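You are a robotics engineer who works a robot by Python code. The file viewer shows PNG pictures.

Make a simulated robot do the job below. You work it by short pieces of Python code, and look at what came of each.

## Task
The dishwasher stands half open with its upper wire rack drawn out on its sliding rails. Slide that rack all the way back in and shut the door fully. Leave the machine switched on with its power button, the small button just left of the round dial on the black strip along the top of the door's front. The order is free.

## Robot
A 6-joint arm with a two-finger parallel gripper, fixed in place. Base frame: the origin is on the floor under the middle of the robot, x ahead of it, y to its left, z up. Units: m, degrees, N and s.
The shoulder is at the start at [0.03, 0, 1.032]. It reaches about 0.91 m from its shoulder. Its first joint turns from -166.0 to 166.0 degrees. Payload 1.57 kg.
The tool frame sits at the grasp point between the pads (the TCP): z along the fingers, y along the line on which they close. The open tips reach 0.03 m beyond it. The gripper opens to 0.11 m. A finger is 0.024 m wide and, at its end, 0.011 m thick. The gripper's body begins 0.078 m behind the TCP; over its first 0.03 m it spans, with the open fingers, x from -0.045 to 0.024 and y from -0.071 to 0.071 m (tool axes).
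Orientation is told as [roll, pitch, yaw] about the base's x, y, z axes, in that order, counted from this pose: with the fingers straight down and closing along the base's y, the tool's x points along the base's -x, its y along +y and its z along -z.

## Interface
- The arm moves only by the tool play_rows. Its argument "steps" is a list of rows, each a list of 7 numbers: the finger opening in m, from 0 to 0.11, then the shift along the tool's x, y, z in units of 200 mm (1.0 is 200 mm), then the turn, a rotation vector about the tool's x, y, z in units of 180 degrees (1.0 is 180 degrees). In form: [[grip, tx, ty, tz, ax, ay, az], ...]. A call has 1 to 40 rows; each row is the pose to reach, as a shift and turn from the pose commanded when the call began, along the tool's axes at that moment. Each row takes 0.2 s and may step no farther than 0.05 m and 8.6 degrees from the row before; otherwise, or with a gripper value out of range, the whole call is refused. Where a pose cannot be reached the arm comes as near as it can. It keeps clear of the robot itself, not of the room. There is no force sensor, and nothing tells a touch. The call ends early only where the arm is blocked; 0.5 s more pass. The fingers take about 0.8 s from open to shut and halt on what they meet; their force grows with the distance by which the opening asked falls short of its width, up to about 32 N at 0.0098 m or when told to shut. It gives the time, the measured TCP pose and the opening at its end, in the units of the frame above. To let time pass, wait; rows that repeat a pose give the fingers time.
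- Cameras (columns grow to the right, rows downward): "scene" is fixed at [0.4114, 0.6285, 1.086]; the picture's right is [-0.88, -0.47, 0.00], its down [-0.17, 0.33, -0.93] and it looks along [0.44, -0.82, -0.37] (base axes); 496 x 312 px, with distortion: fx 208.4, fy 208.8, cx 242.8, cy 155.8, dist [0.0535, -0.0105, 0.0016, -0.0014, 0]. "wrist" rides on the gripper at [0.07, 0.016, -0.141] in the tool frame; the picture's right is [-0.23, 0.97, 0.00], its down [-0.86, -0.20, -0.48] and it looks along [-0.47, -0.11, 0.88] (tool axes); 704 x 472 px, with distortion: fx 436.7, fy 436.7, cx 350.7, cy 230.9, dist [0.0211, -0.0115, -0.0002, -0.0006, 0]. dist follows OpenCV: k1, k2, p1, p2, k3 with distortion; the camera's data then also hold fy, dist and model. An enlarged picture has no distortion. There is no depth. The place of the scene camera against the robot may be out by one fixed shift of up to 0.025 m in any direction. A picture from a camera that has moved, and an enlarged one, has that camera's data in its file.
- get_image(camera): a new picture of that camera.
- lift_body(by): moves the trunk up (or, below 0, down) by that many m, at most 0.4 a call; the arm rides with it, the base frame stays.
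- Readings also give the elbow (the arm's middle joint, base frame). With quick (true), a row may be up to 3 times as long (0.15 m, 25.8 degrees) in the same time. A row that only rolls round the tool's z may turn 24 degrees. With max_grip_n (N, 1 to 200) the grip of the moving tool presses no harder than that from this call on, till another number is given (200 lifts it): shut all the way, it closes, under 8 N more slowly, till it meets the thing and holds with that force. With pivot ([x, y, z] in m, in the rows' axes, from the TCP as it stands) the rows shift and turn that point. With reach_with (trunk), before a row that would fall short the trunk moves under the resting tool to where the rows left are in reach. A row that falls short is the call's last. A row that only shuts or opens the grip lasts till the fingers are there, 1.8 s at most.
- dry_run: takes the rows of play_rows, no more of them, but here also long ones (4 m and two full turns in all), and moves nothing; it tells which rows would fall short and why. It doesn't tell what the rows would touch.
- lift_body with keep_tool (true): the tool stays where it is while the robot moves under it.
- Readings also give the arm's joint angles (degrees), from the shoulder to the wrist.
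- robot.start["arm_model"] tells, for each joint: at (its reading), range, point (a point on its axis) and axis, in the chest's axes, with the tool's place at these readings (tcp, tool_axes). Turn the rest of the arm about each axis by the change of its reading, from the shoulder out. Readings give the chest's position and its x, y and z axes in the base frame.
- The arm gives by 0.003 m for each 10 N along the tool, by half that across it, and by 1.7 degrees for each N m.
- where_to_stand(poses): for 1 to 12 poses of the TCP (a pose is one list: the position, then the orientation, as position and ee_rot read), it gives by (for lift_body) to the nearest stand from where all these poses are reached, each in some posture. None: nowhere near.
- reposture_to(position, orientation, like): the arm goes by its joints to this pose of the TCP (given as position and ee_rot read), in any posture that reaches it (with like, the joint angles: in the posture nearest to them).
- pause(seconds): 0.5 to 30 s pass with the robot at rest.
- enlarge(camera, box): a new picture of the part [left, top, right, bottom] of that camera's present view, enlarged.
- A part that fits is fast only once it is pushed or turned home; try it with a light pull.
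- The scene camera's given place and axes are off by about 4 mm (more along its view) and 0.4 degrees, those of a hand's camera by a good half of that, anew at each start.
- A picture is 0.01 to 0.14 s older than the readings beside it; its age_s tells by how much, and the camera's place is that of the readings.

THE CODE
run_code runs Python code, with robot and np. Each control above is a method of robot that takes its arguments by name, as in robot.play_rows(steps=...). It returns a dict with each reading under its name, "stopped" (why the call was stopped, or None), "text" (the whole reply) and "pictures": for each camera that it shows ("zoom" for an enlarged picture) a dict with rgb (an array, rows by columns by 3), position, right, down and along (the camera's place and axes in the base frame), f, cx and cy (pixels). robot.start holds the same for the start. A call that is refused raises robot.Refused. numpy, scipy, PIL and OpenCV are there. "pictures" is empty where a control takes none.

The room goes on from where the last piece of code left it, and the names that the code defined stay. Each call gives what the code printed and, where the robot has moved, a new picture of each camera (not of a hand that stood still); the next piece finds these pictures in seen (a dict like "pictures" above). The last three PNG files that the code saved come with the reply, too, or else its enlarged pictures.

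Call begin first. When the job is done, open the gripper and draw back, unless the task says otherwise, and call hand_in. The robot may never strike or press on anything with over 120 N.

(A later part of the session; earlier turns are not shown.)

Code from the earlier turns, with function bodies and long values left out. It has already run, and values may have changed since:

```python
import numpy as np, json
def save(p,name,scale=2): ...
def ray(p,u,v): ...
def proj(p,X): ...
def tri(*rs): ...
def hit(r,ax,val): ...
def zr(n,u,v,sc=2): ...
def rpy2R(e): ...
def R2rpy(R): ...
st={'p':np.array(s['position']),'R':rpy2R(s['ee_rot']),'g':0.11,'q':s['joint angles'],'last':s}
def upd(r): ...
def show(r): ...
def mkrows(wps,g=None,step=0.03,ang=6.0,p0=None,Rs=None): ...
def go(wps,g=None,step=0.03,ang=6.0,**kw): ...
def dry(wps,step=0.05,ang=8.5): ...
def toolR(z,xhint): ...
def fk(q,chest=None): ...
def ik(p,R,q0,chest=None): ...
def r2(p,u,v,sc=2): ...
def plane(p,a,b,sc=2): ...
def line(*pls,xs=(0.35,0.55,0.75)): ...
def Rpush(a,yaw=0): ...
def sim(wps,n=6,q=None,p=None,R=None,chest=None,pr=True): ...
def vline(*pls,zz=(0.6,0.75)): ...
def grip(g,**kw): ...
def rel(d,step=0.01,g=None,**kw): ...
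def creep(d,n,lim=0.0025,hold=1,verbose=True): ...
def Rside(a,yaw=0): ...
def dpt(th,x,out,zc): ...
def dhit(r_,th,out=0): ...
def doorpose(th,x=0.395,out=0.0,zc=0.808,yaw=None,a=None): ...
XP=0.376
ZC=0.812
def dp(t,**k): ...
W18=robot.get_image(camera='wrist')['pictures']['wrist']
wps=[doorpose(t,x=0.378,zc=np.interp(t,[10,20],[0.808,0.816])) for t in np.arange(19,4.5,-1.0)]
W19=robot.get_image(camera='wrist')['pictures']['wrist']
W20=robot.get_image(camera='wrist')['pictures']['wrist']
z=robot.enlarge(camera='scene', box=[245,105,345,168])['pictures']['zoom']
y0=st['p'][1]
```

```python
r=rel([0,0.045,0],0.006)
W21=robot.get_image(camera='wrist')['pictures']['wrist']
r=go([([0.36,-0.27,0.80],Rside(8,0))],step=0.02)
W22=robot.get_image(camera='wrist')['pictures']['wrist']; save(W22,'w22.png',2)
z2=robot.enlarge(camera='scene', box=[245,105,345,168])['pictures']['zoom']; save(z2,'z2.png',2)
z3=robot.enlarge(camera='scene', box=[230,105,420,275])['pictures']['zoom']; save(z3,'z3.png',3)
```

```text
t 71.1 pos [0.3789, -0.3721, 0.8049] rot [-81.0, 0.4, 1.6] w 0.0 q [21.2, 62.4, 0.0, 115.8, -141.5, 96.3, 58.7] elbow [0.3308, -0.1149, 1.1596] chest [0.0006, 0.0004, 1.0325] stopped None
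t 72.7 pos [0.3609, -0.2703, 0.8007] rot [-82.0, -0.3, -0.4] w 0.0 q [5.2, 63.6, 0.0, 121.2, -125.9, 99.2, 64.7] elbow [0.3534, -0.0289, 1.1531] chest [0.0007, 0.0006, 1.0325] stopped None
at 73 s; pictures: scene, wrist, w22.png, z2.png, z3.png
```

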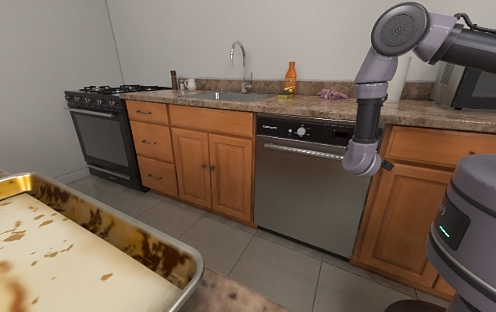

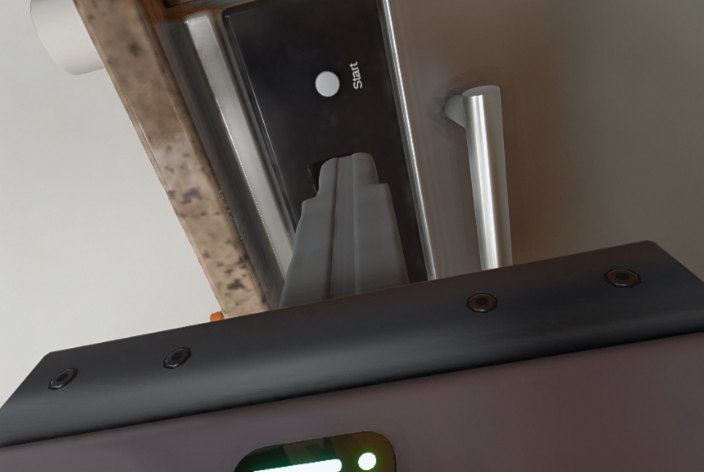

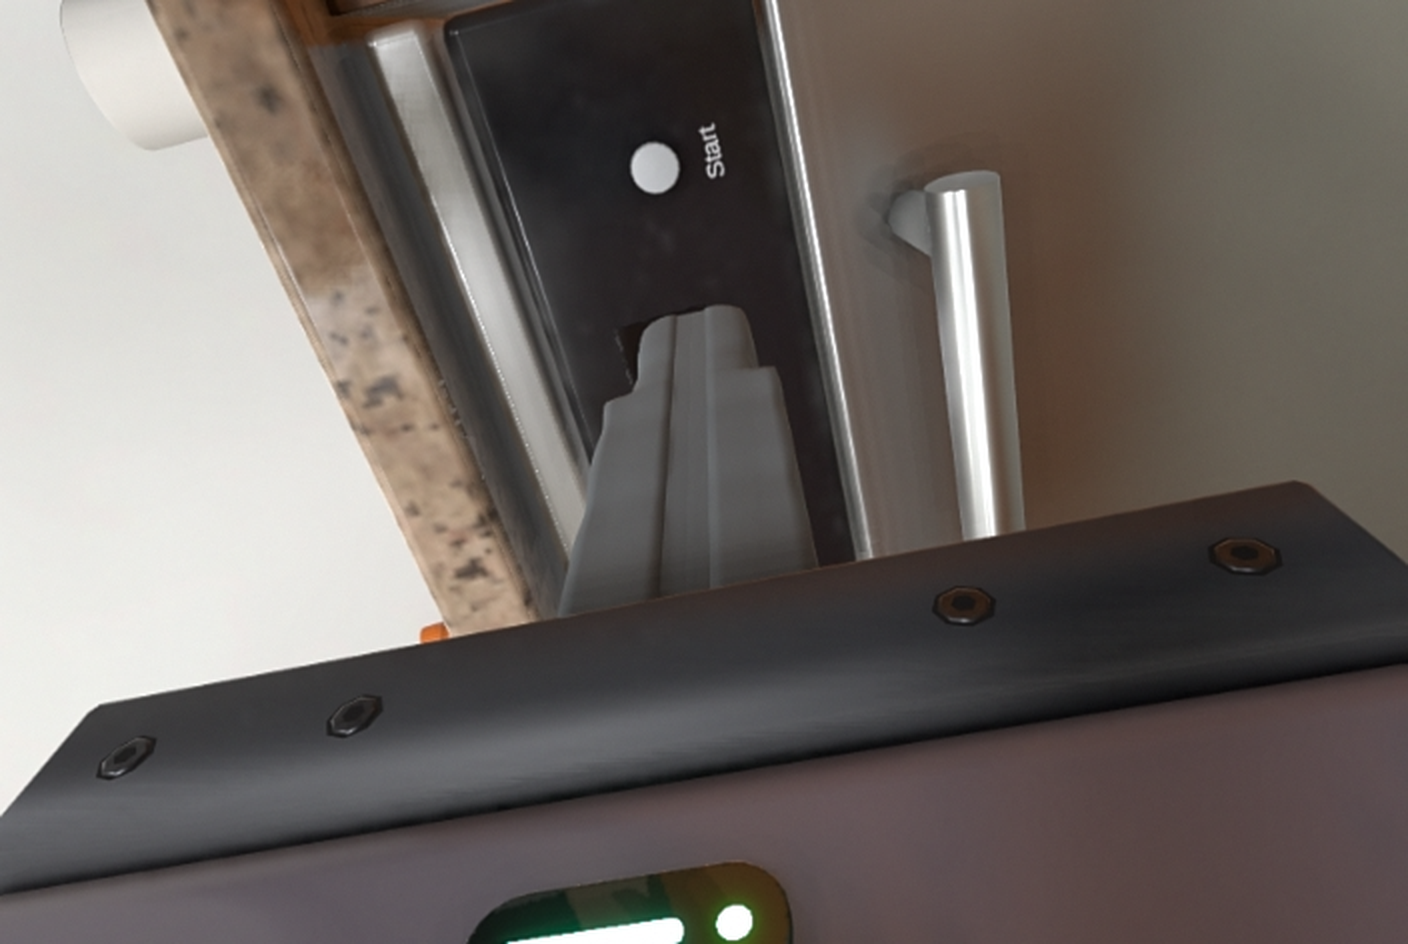

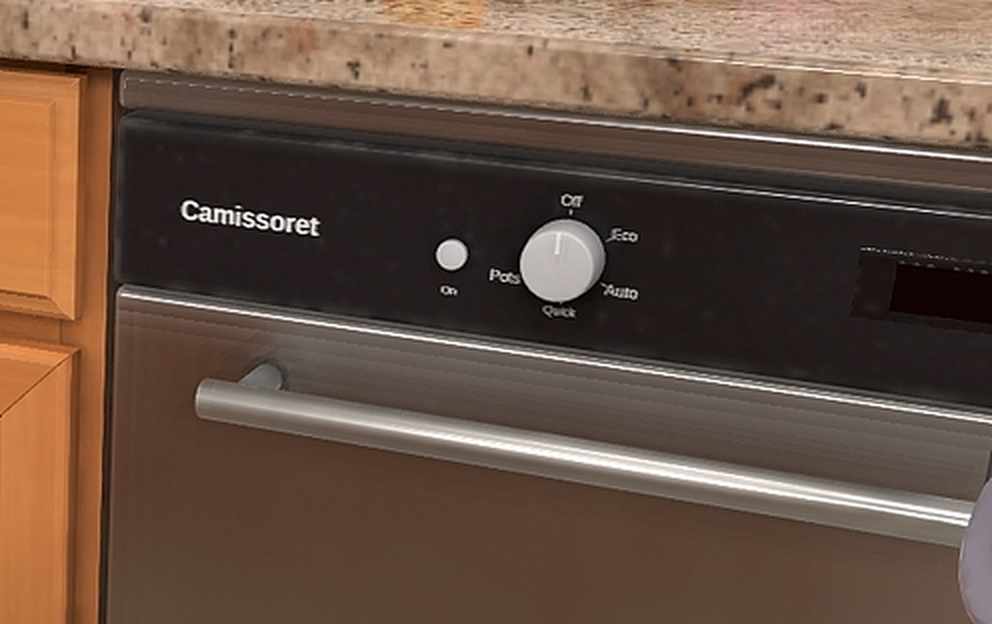

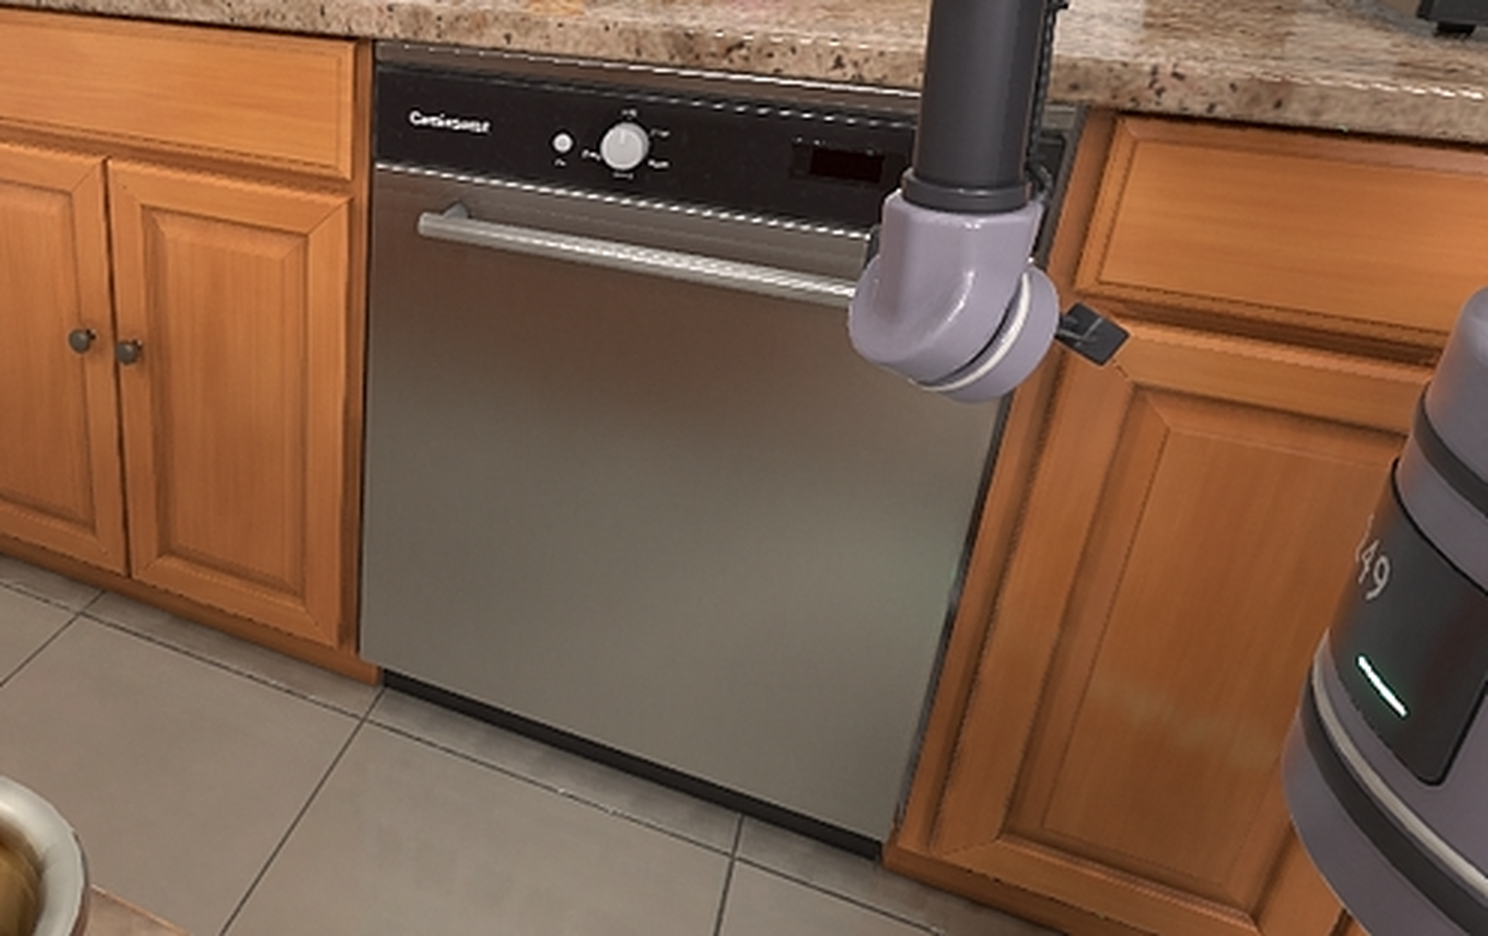

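```python
print('start',tri(r2(W20,719,163),r2(W22,655,167)))
sh=np.array([-0.013,0.008,-0.009])
def sray(z,u,v,sc=2):
    o,d=r2(z,u,v,sc);return o+sh,d
print('power (scene)',hit(sray(z2,452,255),1,-0.43),'dial',hit(sray(z2,558,262),1,-0.41))
grip(0.11)
wps=[([0.52,-0.27,0.80],Rside(5,8))]
sim(wps)
r=go(wps,step=0.02)
W23=robot.get_image(camera='wrist')['pictures']['wrist']; save(W23,'w23.png',2)
```

```text
start (array([ 0.335 , -0.4122,  0.7899]), [0.000877163017893729, 0.000877163017893605])
power (scene) [ 0.6825 -0.43    0.7902] dial [ 0.6222 -0.41    0.7988]
t 73.8 pos [0.3609, -0.2706, 0.8007] rot [-82.0, -0.3, -0.4] w 0.1096 q [5.2, 63.6, 0.0, 121.1, -125.9, 99.2, 64.7] elbow [0.3534, -0.0289, 1.1531] chest [0.0006, 0.0004, 1.0325] stopped None
[ 0.52 -0.27  0.8 ] [   4.   70.    0.   94. -130.   98.   44.] 0.0 elb [ 0.36 -0.02  1.12] w5 [ 0.49 -0.03  0.82] w6 [ 0.5  -0.1   0.82]
t 75.9 pos [0.5204, -0.271, 0.8001] rot [-84.9, 0.3, 7.6] w 0.1096 q [3.9, 69.9, 0.0, 93.8, -129.7, 98.4, 43.5] elbow [0.3638, -0.0225, 1.1157] chest [0.0006, 0.0004, 1.0325] stopped None
at 76 s; pictures: scene, wrist, w23.png
```

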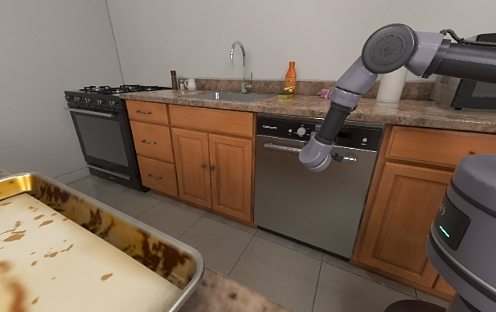

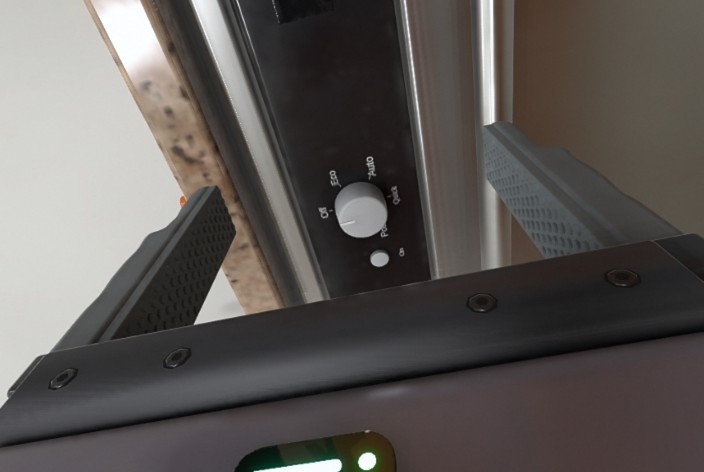

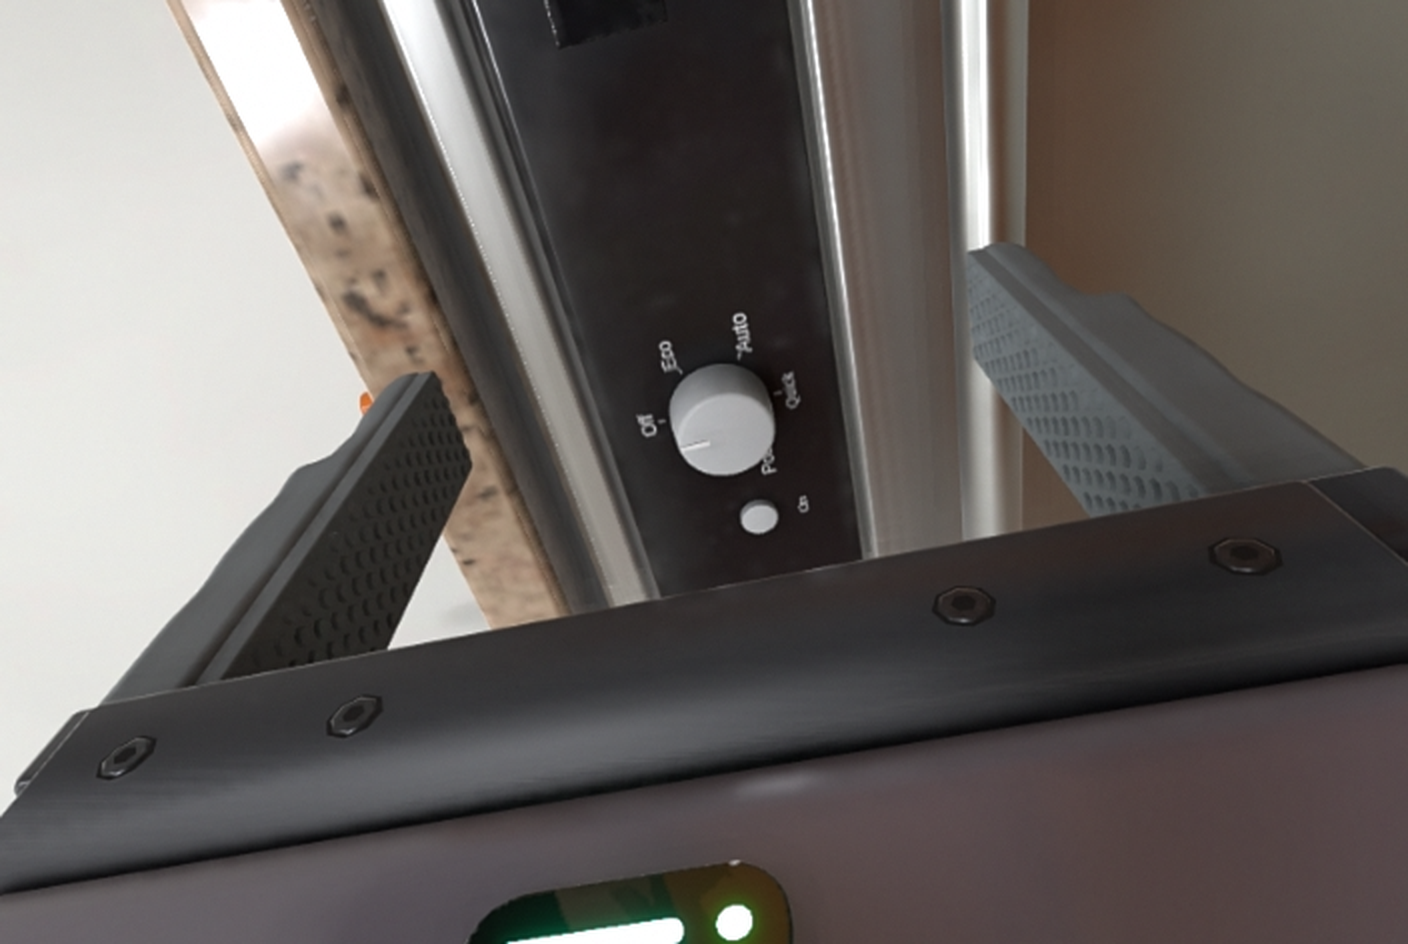

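```python
print('power',hit(r2(W23,760,519),1,-0.43),'dial top',hit(r2(W23,725,434),1,-0.412))
B=np.array([0.682,-0.43,0.793])
for a in (0,10,20):
  for yaw in (10,15,20,25,30):
    R=Rside(a,yaw);p=B+[0,-0.012,0]-0.03*R[:,2]
    q=sim([(p,R)],pr=False);e=np.linalg.norm(fk(q)[0]-p)
    print(a,yaw,np.round(q),round(e,4))
```

```text
power [ 0.6751 -0.43    0.7877] dial top [ 0.6154 -0.412   0.794 ]
0 10 [  16.  105.    0.   13. -125.   78.    8.] 0.0055
0 15 [  17.   95.    0.   33. -133.   77.   22.] 0.0
0 20 [  18.   90.    0.   47. -141.   76.   32.] 0.0
0 25 [  20.   86.    0.   55. -149.   75.   40.] 0.0
0 30 [  22.   84.    0.   62. -157.   75.   46.] 0.0
10 10 [  16.   94.    0.   27. -115.   73.    9.] 0.0
10 15 [  17.   86.    0.   44. -123.   69.   22.] 0.0
10 20 [  19.   82.    0.   54. -131.   66.   32.] 0.0
10 25 [  20.   79.    0.   61. -139.   64.   39.] 0.0
10 30 [  22.   77.    0.   67. -148.   62.   46.] 0.0
20 10 [  17.   87.    0.   34. -103.   67.    6.] 0.0
20 15 [  18.   81.    0.   47. -110.   61.   17.] 0.0
20 20 [  20.   77.    0.   56. -117.   56.   26.] 0.0
20 25 [  21.   74.    0.   63. -126.   52.   34.] 0.0
20 30 [  23.   72.    0.   69. -135.   49.   42.] 0.0
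at 76 s; pictures: none, as the robot has not moved
```

```python
grip(0.0)
RB=Rside(5,16)
B=np.array([0.677,-0.43,0.789])
wps=[(B+[0.008,0,0]-0.10*RB[:,2],RB)]
sim(wps+[(B+[0.010,-0.012,0]-0.03*RB[:,2],RB)]); dry(wps+[(B+[0.010,-0.012,0]-0.03*RB[:,2],RB)])
r=go(wps,step=0.015,ang=3)
W24=robot.get_image(camera='wrist')['pictures']['wrist']; save(W24,'w24.png',2)
zz=robot.enlarge(camera='wrist', box=[250,20,470,190])['pictures']['zoom']; save(zz,'zz.png',1.5)
```

```text
t 77.2 pos [0.5198, -0.271, 0.8003] rot [-84.9, 0.4, 8.0] w 0.0 q [3.9, 69.7, 0.0, 94.3, -130.2, 98.3, 43.9] elbow [0.3638, -0.0225, 1.1157] chest [0.0006, 0.0004, 1.0325] stopped None
[ 0.6575 -0.3342  0.7977] [  10.   82.    0.   60. -132.   83.   30.] 0.0 elb [ 0.37 -0.06  1.05] w5 [ 0.59 -0.1   0.82] w6 [ 0.61 -0.17  0.81]
[ 0.6788 -0.4133  0.7916] [  17.   91.    0.   38. -129.   72.   23.] 0.0 elb [ 0.36 -0.1   0.99] w5 [ 0.61 -0.18  0.81] w6 [ 0.63 -0.25  0.81]
every row is in reach
t 79.9 pos [0.6562, -0.3316, 0.7957] rot [-85.1, 0.0, 16.0] w 0.0 q [10.1, 81.9, 0.0, 59.9, -131.9, 83.3, 29.9] elbow [0.3729, -0.0602, 1.0464] chest [0.0006, 0.0005, 1.0325] stopped None
at 80 s; pictures: scene, wrist, w24.png, zz.png
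```

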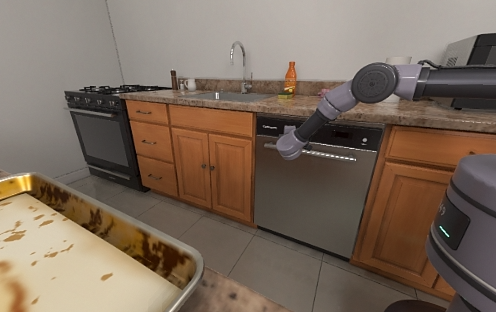

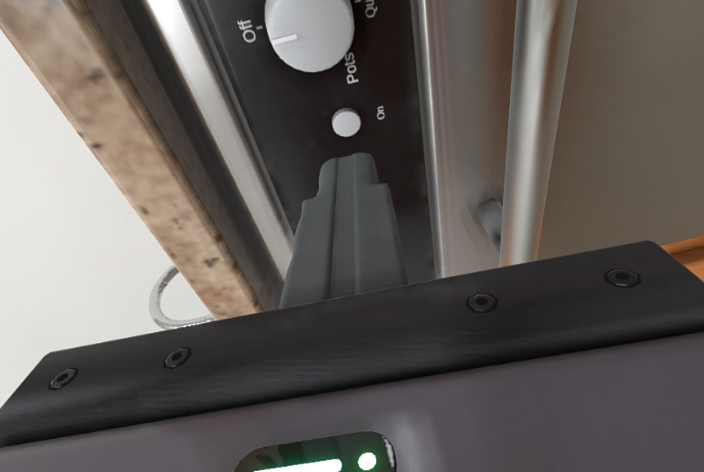

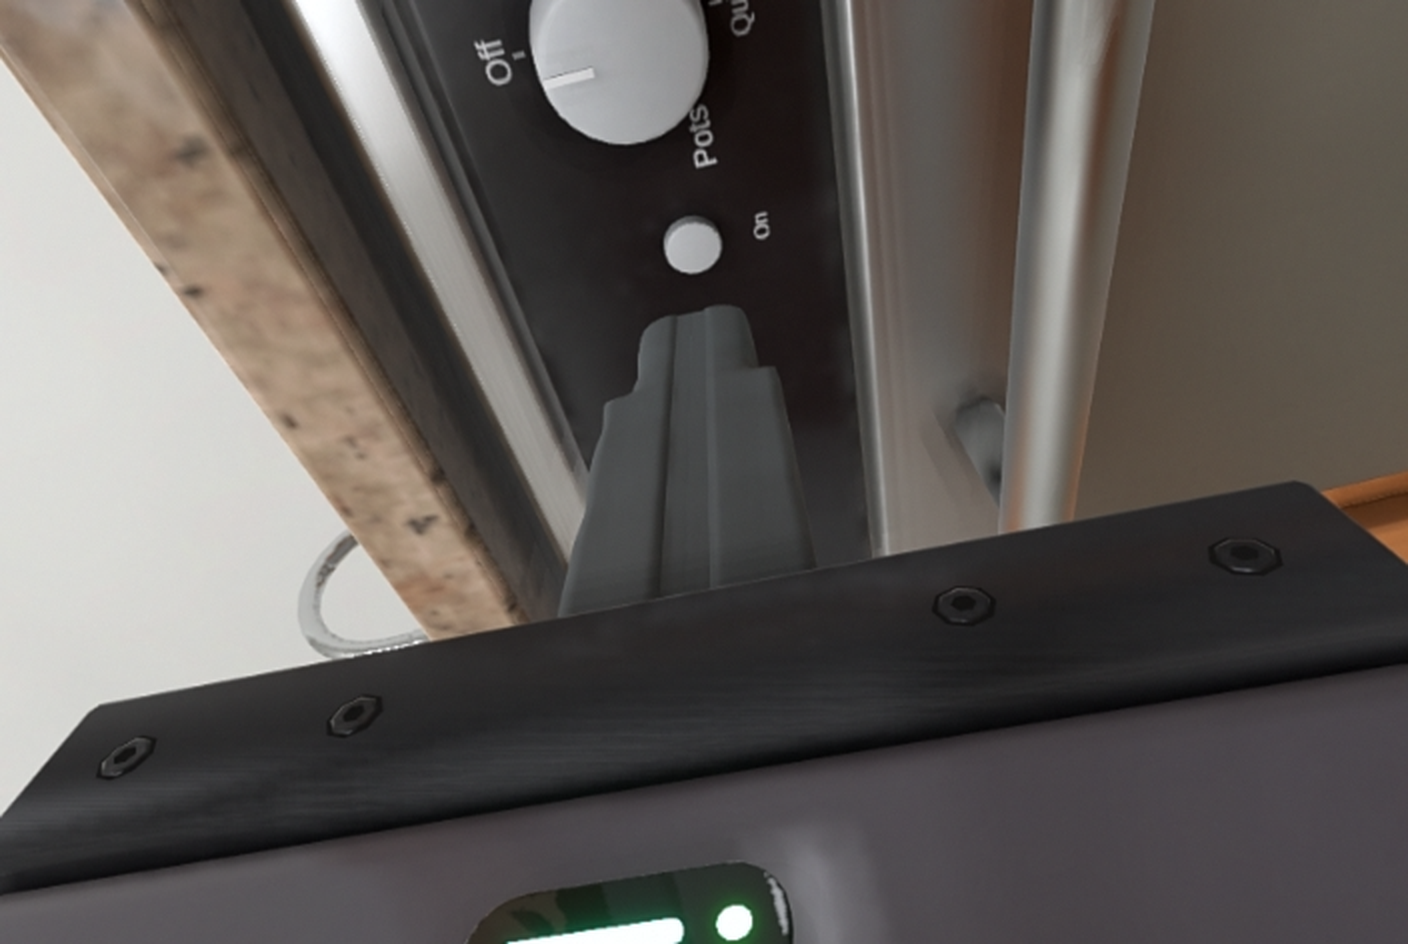

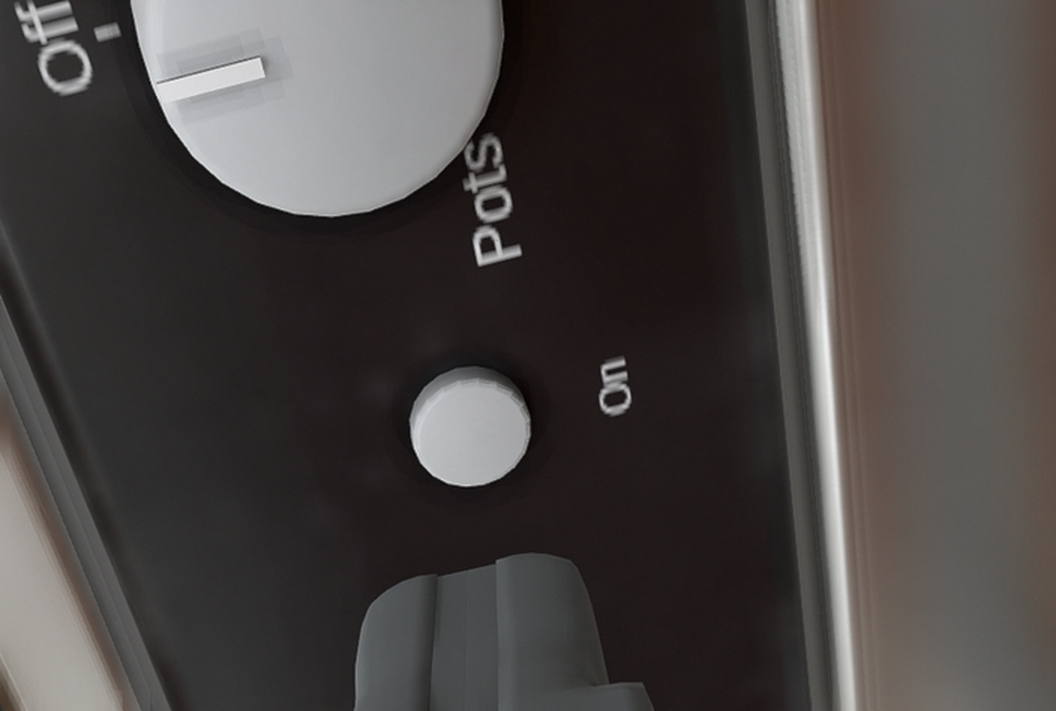

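```python
Bm,e=tri(r2(W23,760,519),r2(zz,471,434,1.5));print('power',Bm,e)
print('On text',tri(r2(W23,803,504),r2(W24,761,225)),'Off tick',tri(r2(W23,661,422),r2(W24,518,55)))
print('dial pointer inner',tri(r2(W23,709,443),r2(W24,594,73)))
print('btn edges',hit(r2(zz,411,430,1.5),1,Bm[1]),hit(r2(zz,531,430,1.5),1,Bm[1]))
# fingertip edge in the tool frame, taking it at tool z=0.03
def totool(r_,zt=0.03):
    o,d=r_;o=st['R'].T@(o-st['p']);d=st['R'].T@d;return o+d*(zt-o[2])/d[2]
for uv in [(437,576),(497,562),(467,569),(380,596),(572,561)]: print(uv,totool(r2(zz,*uv,1.5)))
print('button in tool',st['R'].T@(Bm-st['p']))
```

```text
power [ 0.6765 -0.4317  0.7885] [0.0007858569743678105, 0.0007858569743675567]
On text (array([ 0.677 , -0.4356,  0.7684]), [0.0007330358965859896, 0.0007330358965859079]) Off tick (array([ 0.6171, -0.4335,  0.8181]), [0.0005039443133692217, 0.0005039443133689843])
dial pointer inner (array([ 0.6182, -0.4127,  0.8012]), [0.0005041435268152913, 0.0005041435268154317])
btn edges [ 0.6738 -0.4317  0.7968] [ 0.6782 -0.4317  0.7814]
(437, 576) [ 0.0136 -0.0036  0.03  ]
(497, 562) [0.0137 0.0024 0.03  ]
(467, 569) [ 0.0137 -0.0006  0.03  ]
(380, 596) [ 0.0129 -0.0095  0.03  ]
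(572, 561) [0.0121 0.0094 0.03  ]
button in tool [ 0.008  -0.0015  0.1021]
at 80 s; pictures: none, as the robot has not moved
```

```python
zoff=robot.enlarge(camera='scene', box=[270,112,390,160])['pictures']['zoom']
RB=Rside(2,17)
E=np.array([0.0125,-0.0006,0.03])
tgt=Bm+[-0.0005,0.012,0]-RB@E
sim([(tgt,RB),(tgt+[0,-0.022,0],RB)]); dry([(tgt,RB),(tgt+[0,-0.022,0],RB)])
r=go([(tgt,RB)],step=0.008,ang=2)
print('edge',st['p']+st['R']@E,'target',Bm)
W25=robot.get_image(camera='wrist')['pictures']['wrist']
zz=robot.enlarge(camera='wrist', box=[250,70,470,220])['pictures']['zoom']; save(zz,'zz.png',1.5); save(zoff,'zoff.png',2)
print(proj(zz,Bm)*1.5)
```

```text
[ 0.6792 -0.3874  0.7889] [  15.   91.    0.   42. -134.   78.   25.] 0.0 elb [ 0.36 -0.09  0.99] w5 [ 0.61 -0.16  0.8 ] w6 [ 0.63 -0.22  0.79]
[ 0.6792 -0.4094  0.7889] [  17.   93.    0.   38. -133.   75.   25.] 0.0 elb [ 0.36 -0.1   0.98] w5 [ 0.61 -0.18  0.8 ] w6 [ 0.63 -0.24  0.79]
every row is in reach
t 81.9 pos [0.6798, -0.3898, 0.7884] rot [-87.9, -0.2, 17.1] w 0.0 q [15.2, 91.7, 0.0, 41.0, -133.5, 77.2, 25.4] elbow [0.3599, -0.0873, 0.9855] chest [0.0007, 0.0005, 1.0325] stopped None
edge [ 0.6767 -0.4222  0.7879] target [ 0.6765 -0.4317  0.7885]
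[[429.381  361.4558]]
at 82 s; pictures: scene, wrist, zz.png, zoff.png
```

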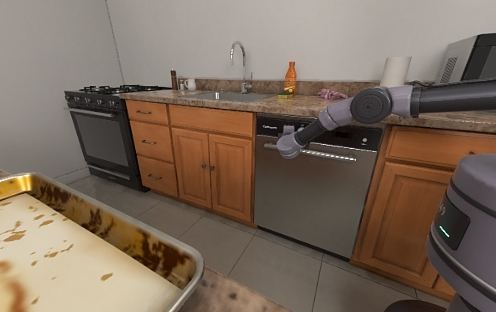

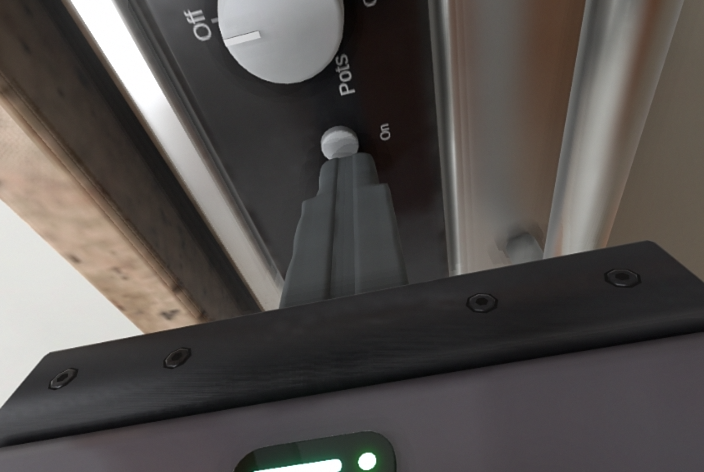

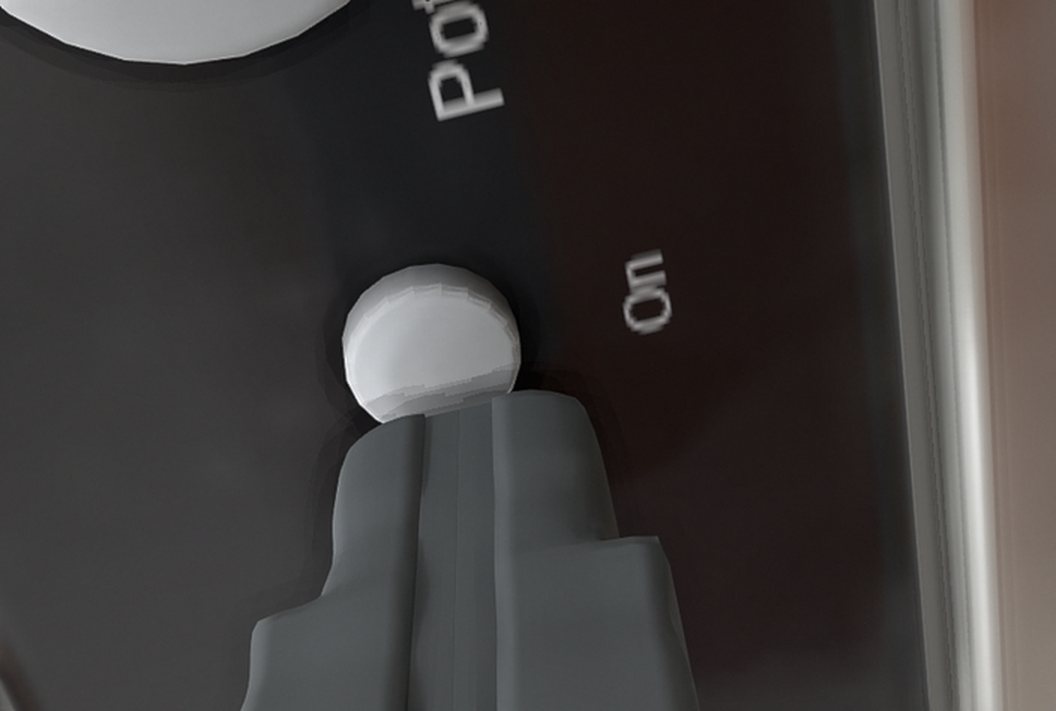

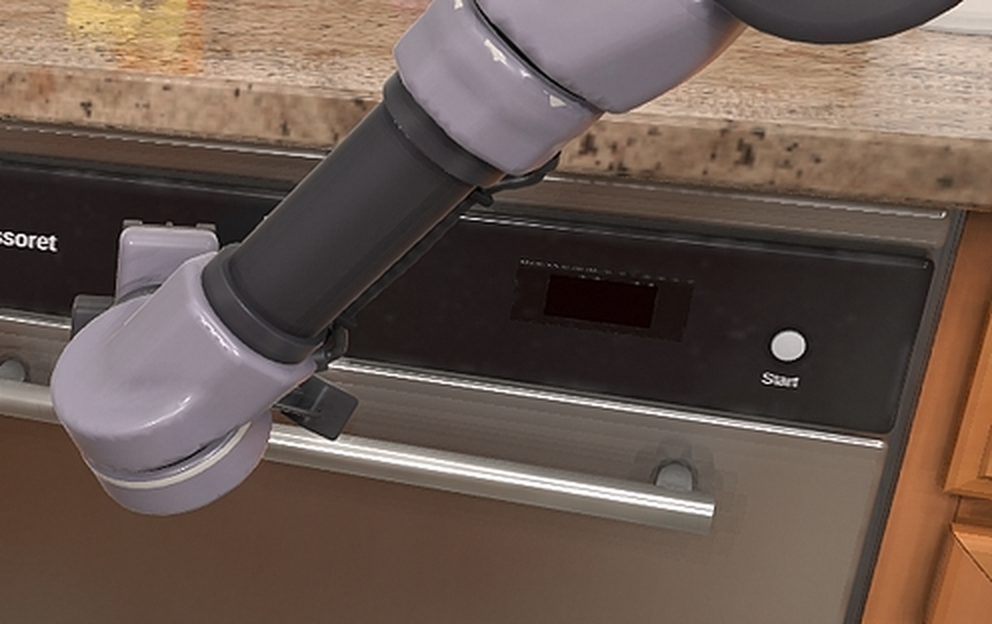

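```python
r=creep([0,-0.002,0],10,lim=0.0035,hold=2)
print('edge',st['p']+st['R']@E)
zz=robot.enlarge(camera='wrist', box=[250,70,470,220])['pictures']['zoom']; save(zz,'zz.png',1.5)
r=rel([0,0.03,0],0.006)
r=go([(st['p']-0.05*st['R'][:,2],None)],step=0.015)
zon=robot.enlarge(camera='scene', box=[270,112,390,160])['pictures']['zoom']; save(zon,'zon.png',2)
```

```text
1 [ 0.6794 -0.3923  0.7882] err [0.0004 0.0005 0.0002] lag -0.0005 [0.  0.  0.1] None
2 [ 0.6806 -0.3935  0.7884] err [-0.0008 -0.0003  0.    ] lag 0.0003 [0.  0.  0.1] None
3 [ 0.6812 -0.395   0.7885] err [-0.0014 -0.0008 -0.0001] lag 0.0008 [0. 0. 0.] None
4 [ 0.679  -0.3969  0.7901] err [ 0.0008 -0.0009 -0.0017] lag 0.0009 [0.  0.  0.1] None
5 [ 0.6802 -0.3988  0.7905] err [-0.0004 -0.001  -0.0021] lag 0.0010 [0.  0.  0.1] None
6 [ 0.6798 -0.4009  0.7895] err [ 0.     -0.0009 -0.0011] lag 0.0009 [0.  0.  0.1] None
7 [ 0.6798 -0.4009  0.7895] err [ 0.     -0.0029 -0.0011] lag 0.0029 [0.  0.  0.1] None
8 [ 0.6798 -0.4011  0.7895] err [ 0.     -0.0047 -0.0011] lag 0.0047 [-0.03  0.1   0.1 ] None
edge [ 0.6767 -0.4335  0.789 ]
t 87.6 pos [0.6809, -0.3753, 0.7902] rot [-87.9, -0.2, 17.2] w 0.0 q [13.9, 90.5, 0.0, 43.3, -133.5, 78.7, 25.6] elbow [0.3621, -0.0828, 0.992] chest [-0.0009, 0.0001, 1.0322] stopped None
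t 88.8 pos [0.6657, -0.3274, 0.7927] rot [-88.0, -0.1, 17.3] w 0.0 q [9.6, 85.1, 0.0, 56.3, -135.2, 85.5, 29.6] elbow [0.3687, -0.055, 1.0259] chest [-0.0009, -0.0, 1.0322] stopped None
at 89 s; pictures: scene, wrist, zz.png, zon.png
```

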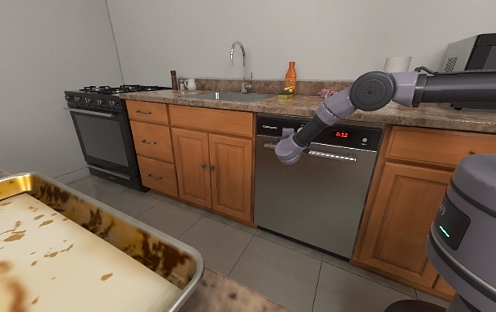

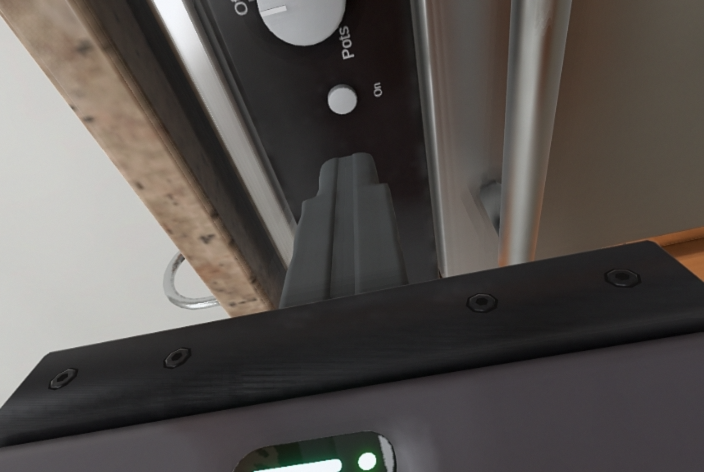

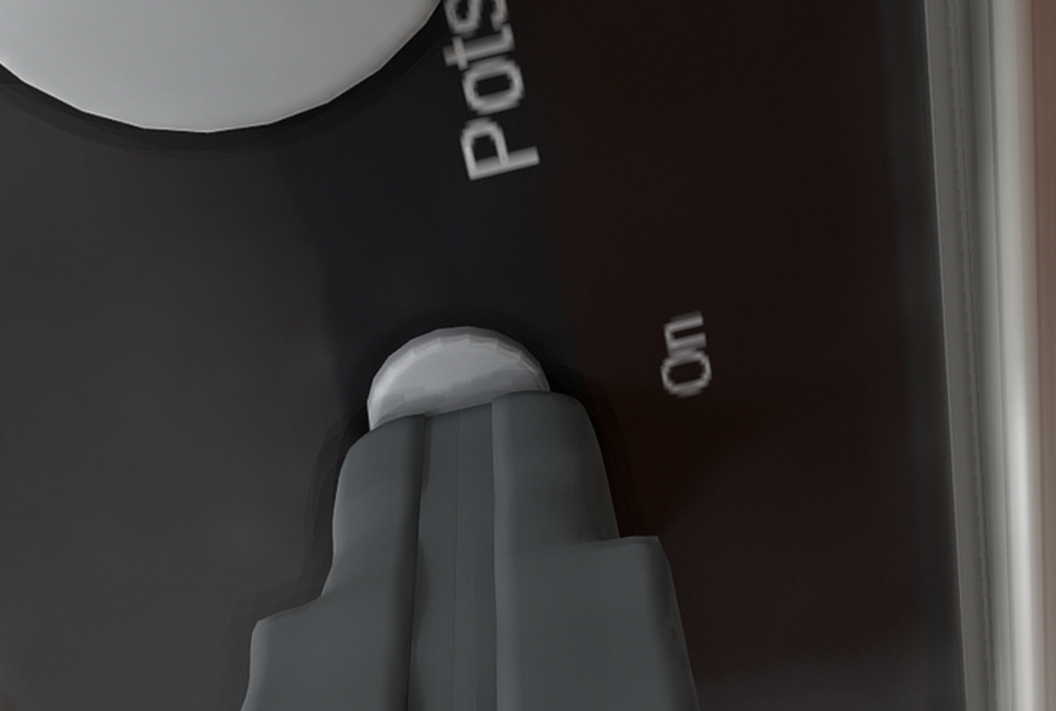

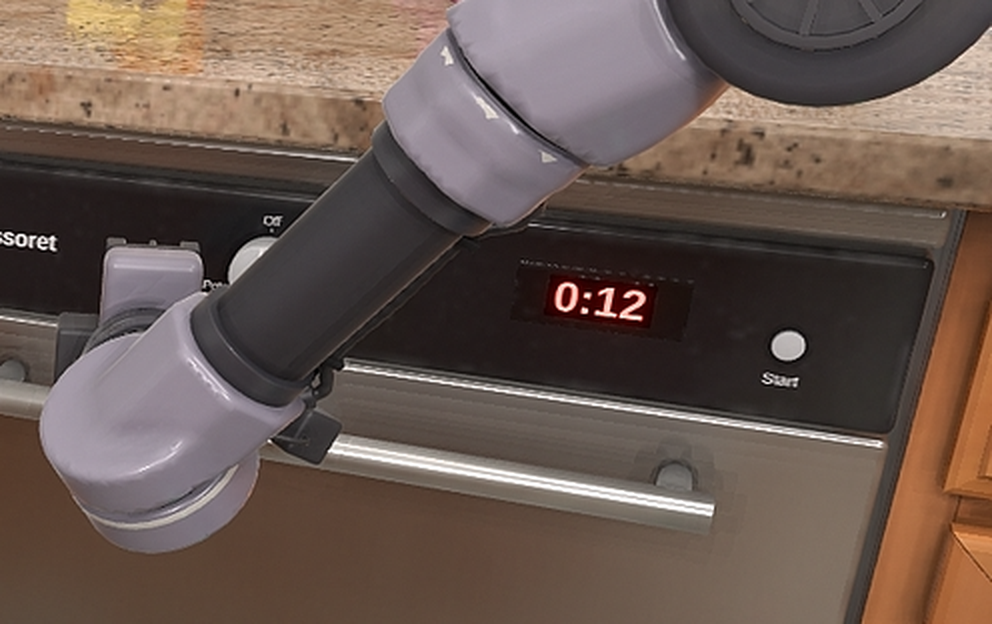

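```python
wps=[([0.52,-0.22,0.82],Rside(20,5)),([0.36,-0.22,0.90],Rside(70,0))]
sim(wps); dry(wps)
r=go(wps,step=0.03,ang=5)
grip(0.11)
Wa=robot.get_image(camera='wrist')['pictures']['wrist']; save(Wa,'wa.png',2)
```

```text
[ 0.52 -0.22  0.82] [  -1.   59.    0.   98. -109.   83.   41.] 0.0 elb [0.34 0.   1.18] w5 [0.5  0.01 0.9 ] w6 [ 0.51 -0.06  0.88]
[ 0.36 -0.22  0.9 ] [ 22.  16.   0. 125. -44.  41.  -7.] 0.0 elb [ 0.15 -0.05  1.35] w5 [ 0.36 -0.14  1.13] w6 [ 0.36 -0.16  1.06]
every row is in reach
t 92.8 pos [0.3584, -0.2167, 0.899] rot [-20.1, -0.4, 0.0] w 0.0 q [22.1, 15.5, 0.0, 126.0, -44.1, 40.6, -5.3] elbow [0.1473, -0.0512, 1.3517] chest [-0.0008, 0.0003, 1.0322] stopped None
t 93.9 pos [0.3588, -0.2169, 0.8994] rot [-19.8, -0.1, -0.1] w 0.1098 q [22.3, 15.8, 0.0, 125.5, -43.3, 41.0, -6.3] elbow [0.149, -0.0503, 1.3509] chest [-0.0009, 0.0001, 1.0322] stopped None
at 94 s; pictures: scene, wrist, wa.png
```

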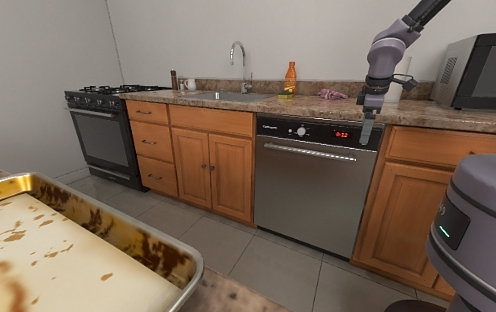

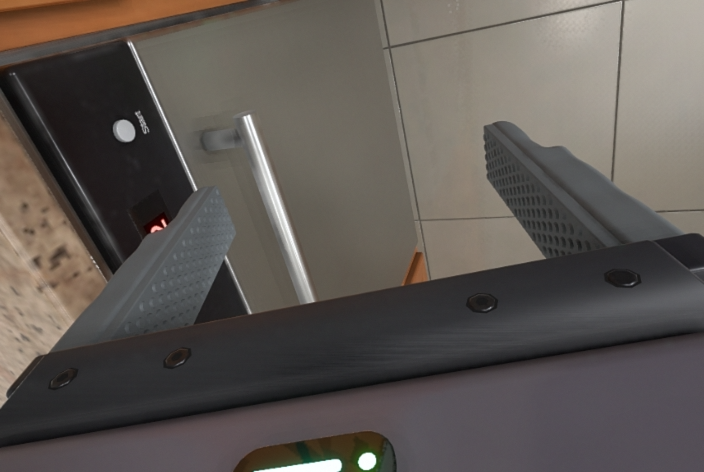

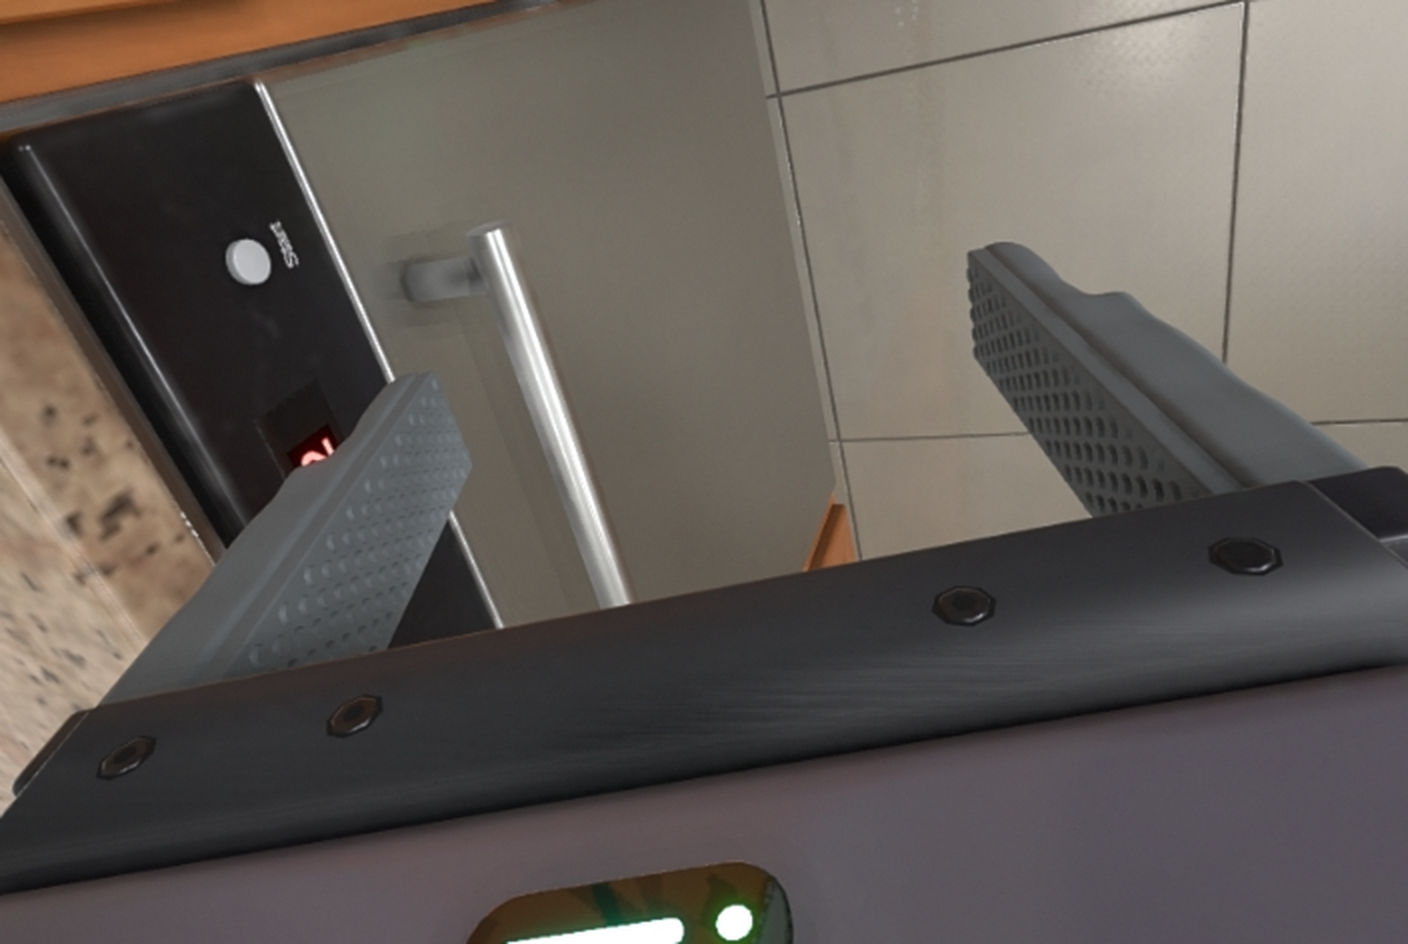

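```python
wps=[([0.36,0.0,0.80],Rside(50,0))]
sim(wps)
r=go(wps,step=0.03,ang=5)
r=robot.pause(seconds=1.0);upd(r)
Wb=robot.get_image(camera='wrist')['pictures']['wrist']; save(Wb,'wb.png',2)
```

```text
[0.36 0.   0.8 ] [-25.  38.   0. 125. -66.  57.  55.] 0.0 elb [0.25 0.1  1.28] w5 [0.36 0.16 0.99] w6 [0.36 0.11 0.93]
t 96.0 pos [0.3601, -0.0006, 0.7973] rot [-40.4, 0.0, -0.1] w 0.1098 q [-25.4, 38.7, 0.0, 125.2, -66.0, 57.5, 55.4] elbow [0.248, 0.1021, 1.2773] chest [-0.0011, -0.0002, 1.0322] stopped None
at 97 s; pictures: scene, wrist, wb.png
```

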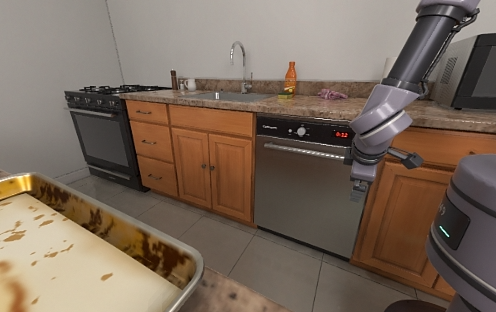

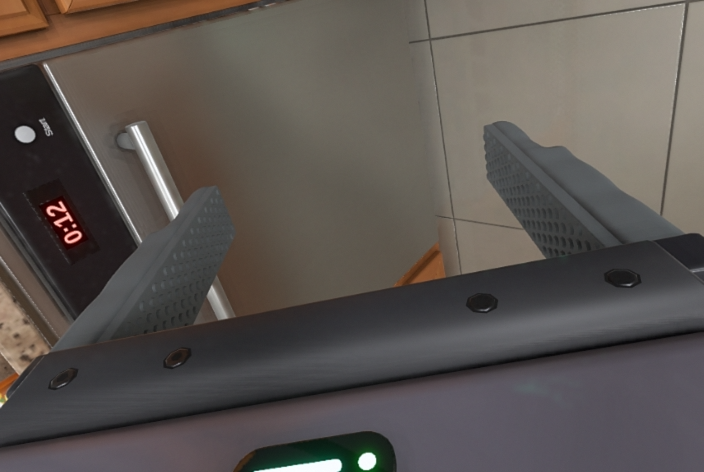

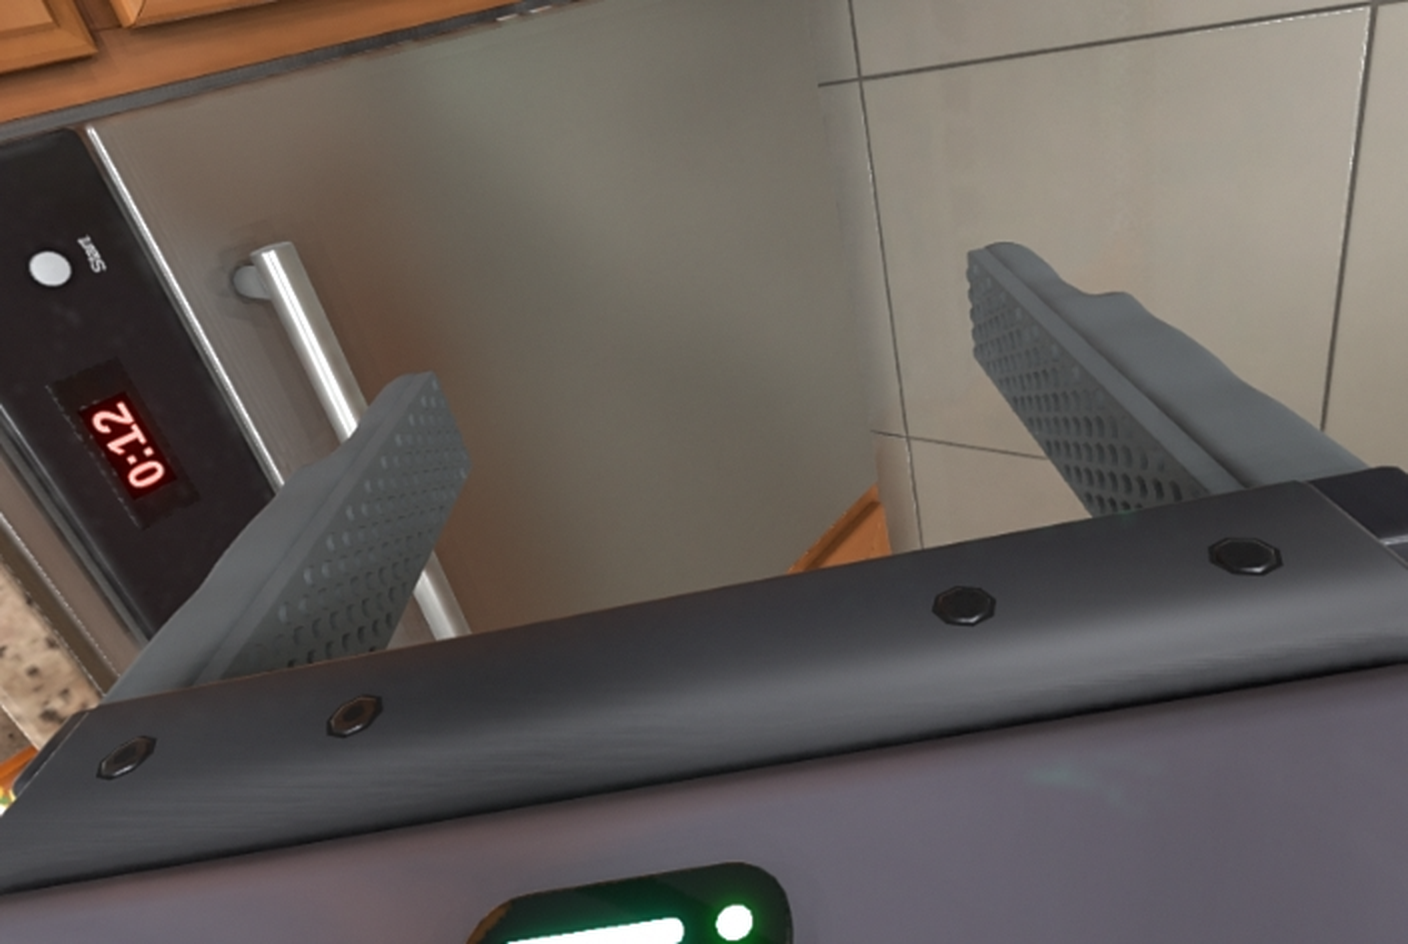

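```python
print('bottom edge\n',line(plane(Wa,(766,98),(829,440)),plane(Wb,(818,86),(871,431)),xs=(0.4,0.6,0.8)))
print('strip lower edge\n',line(plane(Wa,(259,86),(500,625)),plane(Wb,(90,130),(280,482)),xs=(0.3,0.45)))
print('tile',tri(r2(Wa,779,96),r2(Wb,860,79)),tri(r2(Wa,839,440),r2(Wb,907,436)))
print('start',tri(r2(Wa,249,264),r2(Wb,49,269)))
print('far bottom corner',tri(r2(Wa,836,485),r2(Wb,878,482)))
```

```text
bottom edge
 [[ 0.4    -0.4401  0.1071  0.    ]
 [ 0.6    -0.4402  0.1085  0.    ]
 [ 0.8    -0.4402  0.1098  0.    ]]
strip lower edge
 [[ 0.3    -0.4391  0.7403  0.    ]
 [ 0.45   -0.4382  0.7407  0.    ]]
tile (array([ 0.4177, -0.4584, -0.0001]), [0.0007542585292896663, 0.0007542585292896471]) (array([ 0.868 , -0.4609, -0.0008]), [0.00023709389136296165, 0.0002370938913628425])
start (array([ 0.338 , -0.4283,  0.791 ]), [0.0014046811287258122, 0.0014046811287259894])
far bottom corner (array([ 0.8714, -0.4422,  0.1093]), [0.0001986445178770287, 0.00019864451787681236])
at 97 s; pictures: none, as the robot has not moved
```

```python
r=go([([0.36,-0.05,0.92],Rside(70,0))],step=0.03,ang=5)
r=robot.pause(seconds=8);upd(r)
zf=robot.enlarge(camera='scene', box=[230,105,420,275])['pictures']['zoom']; save(zf,'zf.png',2.5)
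Sf=robot.get_image(camera='scene')['pictures']['scene']; save(Sf,'sf.png',2.5)
```

```text
t 98.4 pos [0.3628, -0.0503, 0.9213] rot [-19.9, -0.1, 0.2] w 0.1098 q [-5.4, 10.1, 0.0, 128.5, -42.3, 54.4, 11.0] elbow [0.1253, 0.0101, 1.36] chest [-0.0006, 0.0004, 1.0322] stopped None
at 106 s; pictures: scene, wrist, zf.png, sf.png
```

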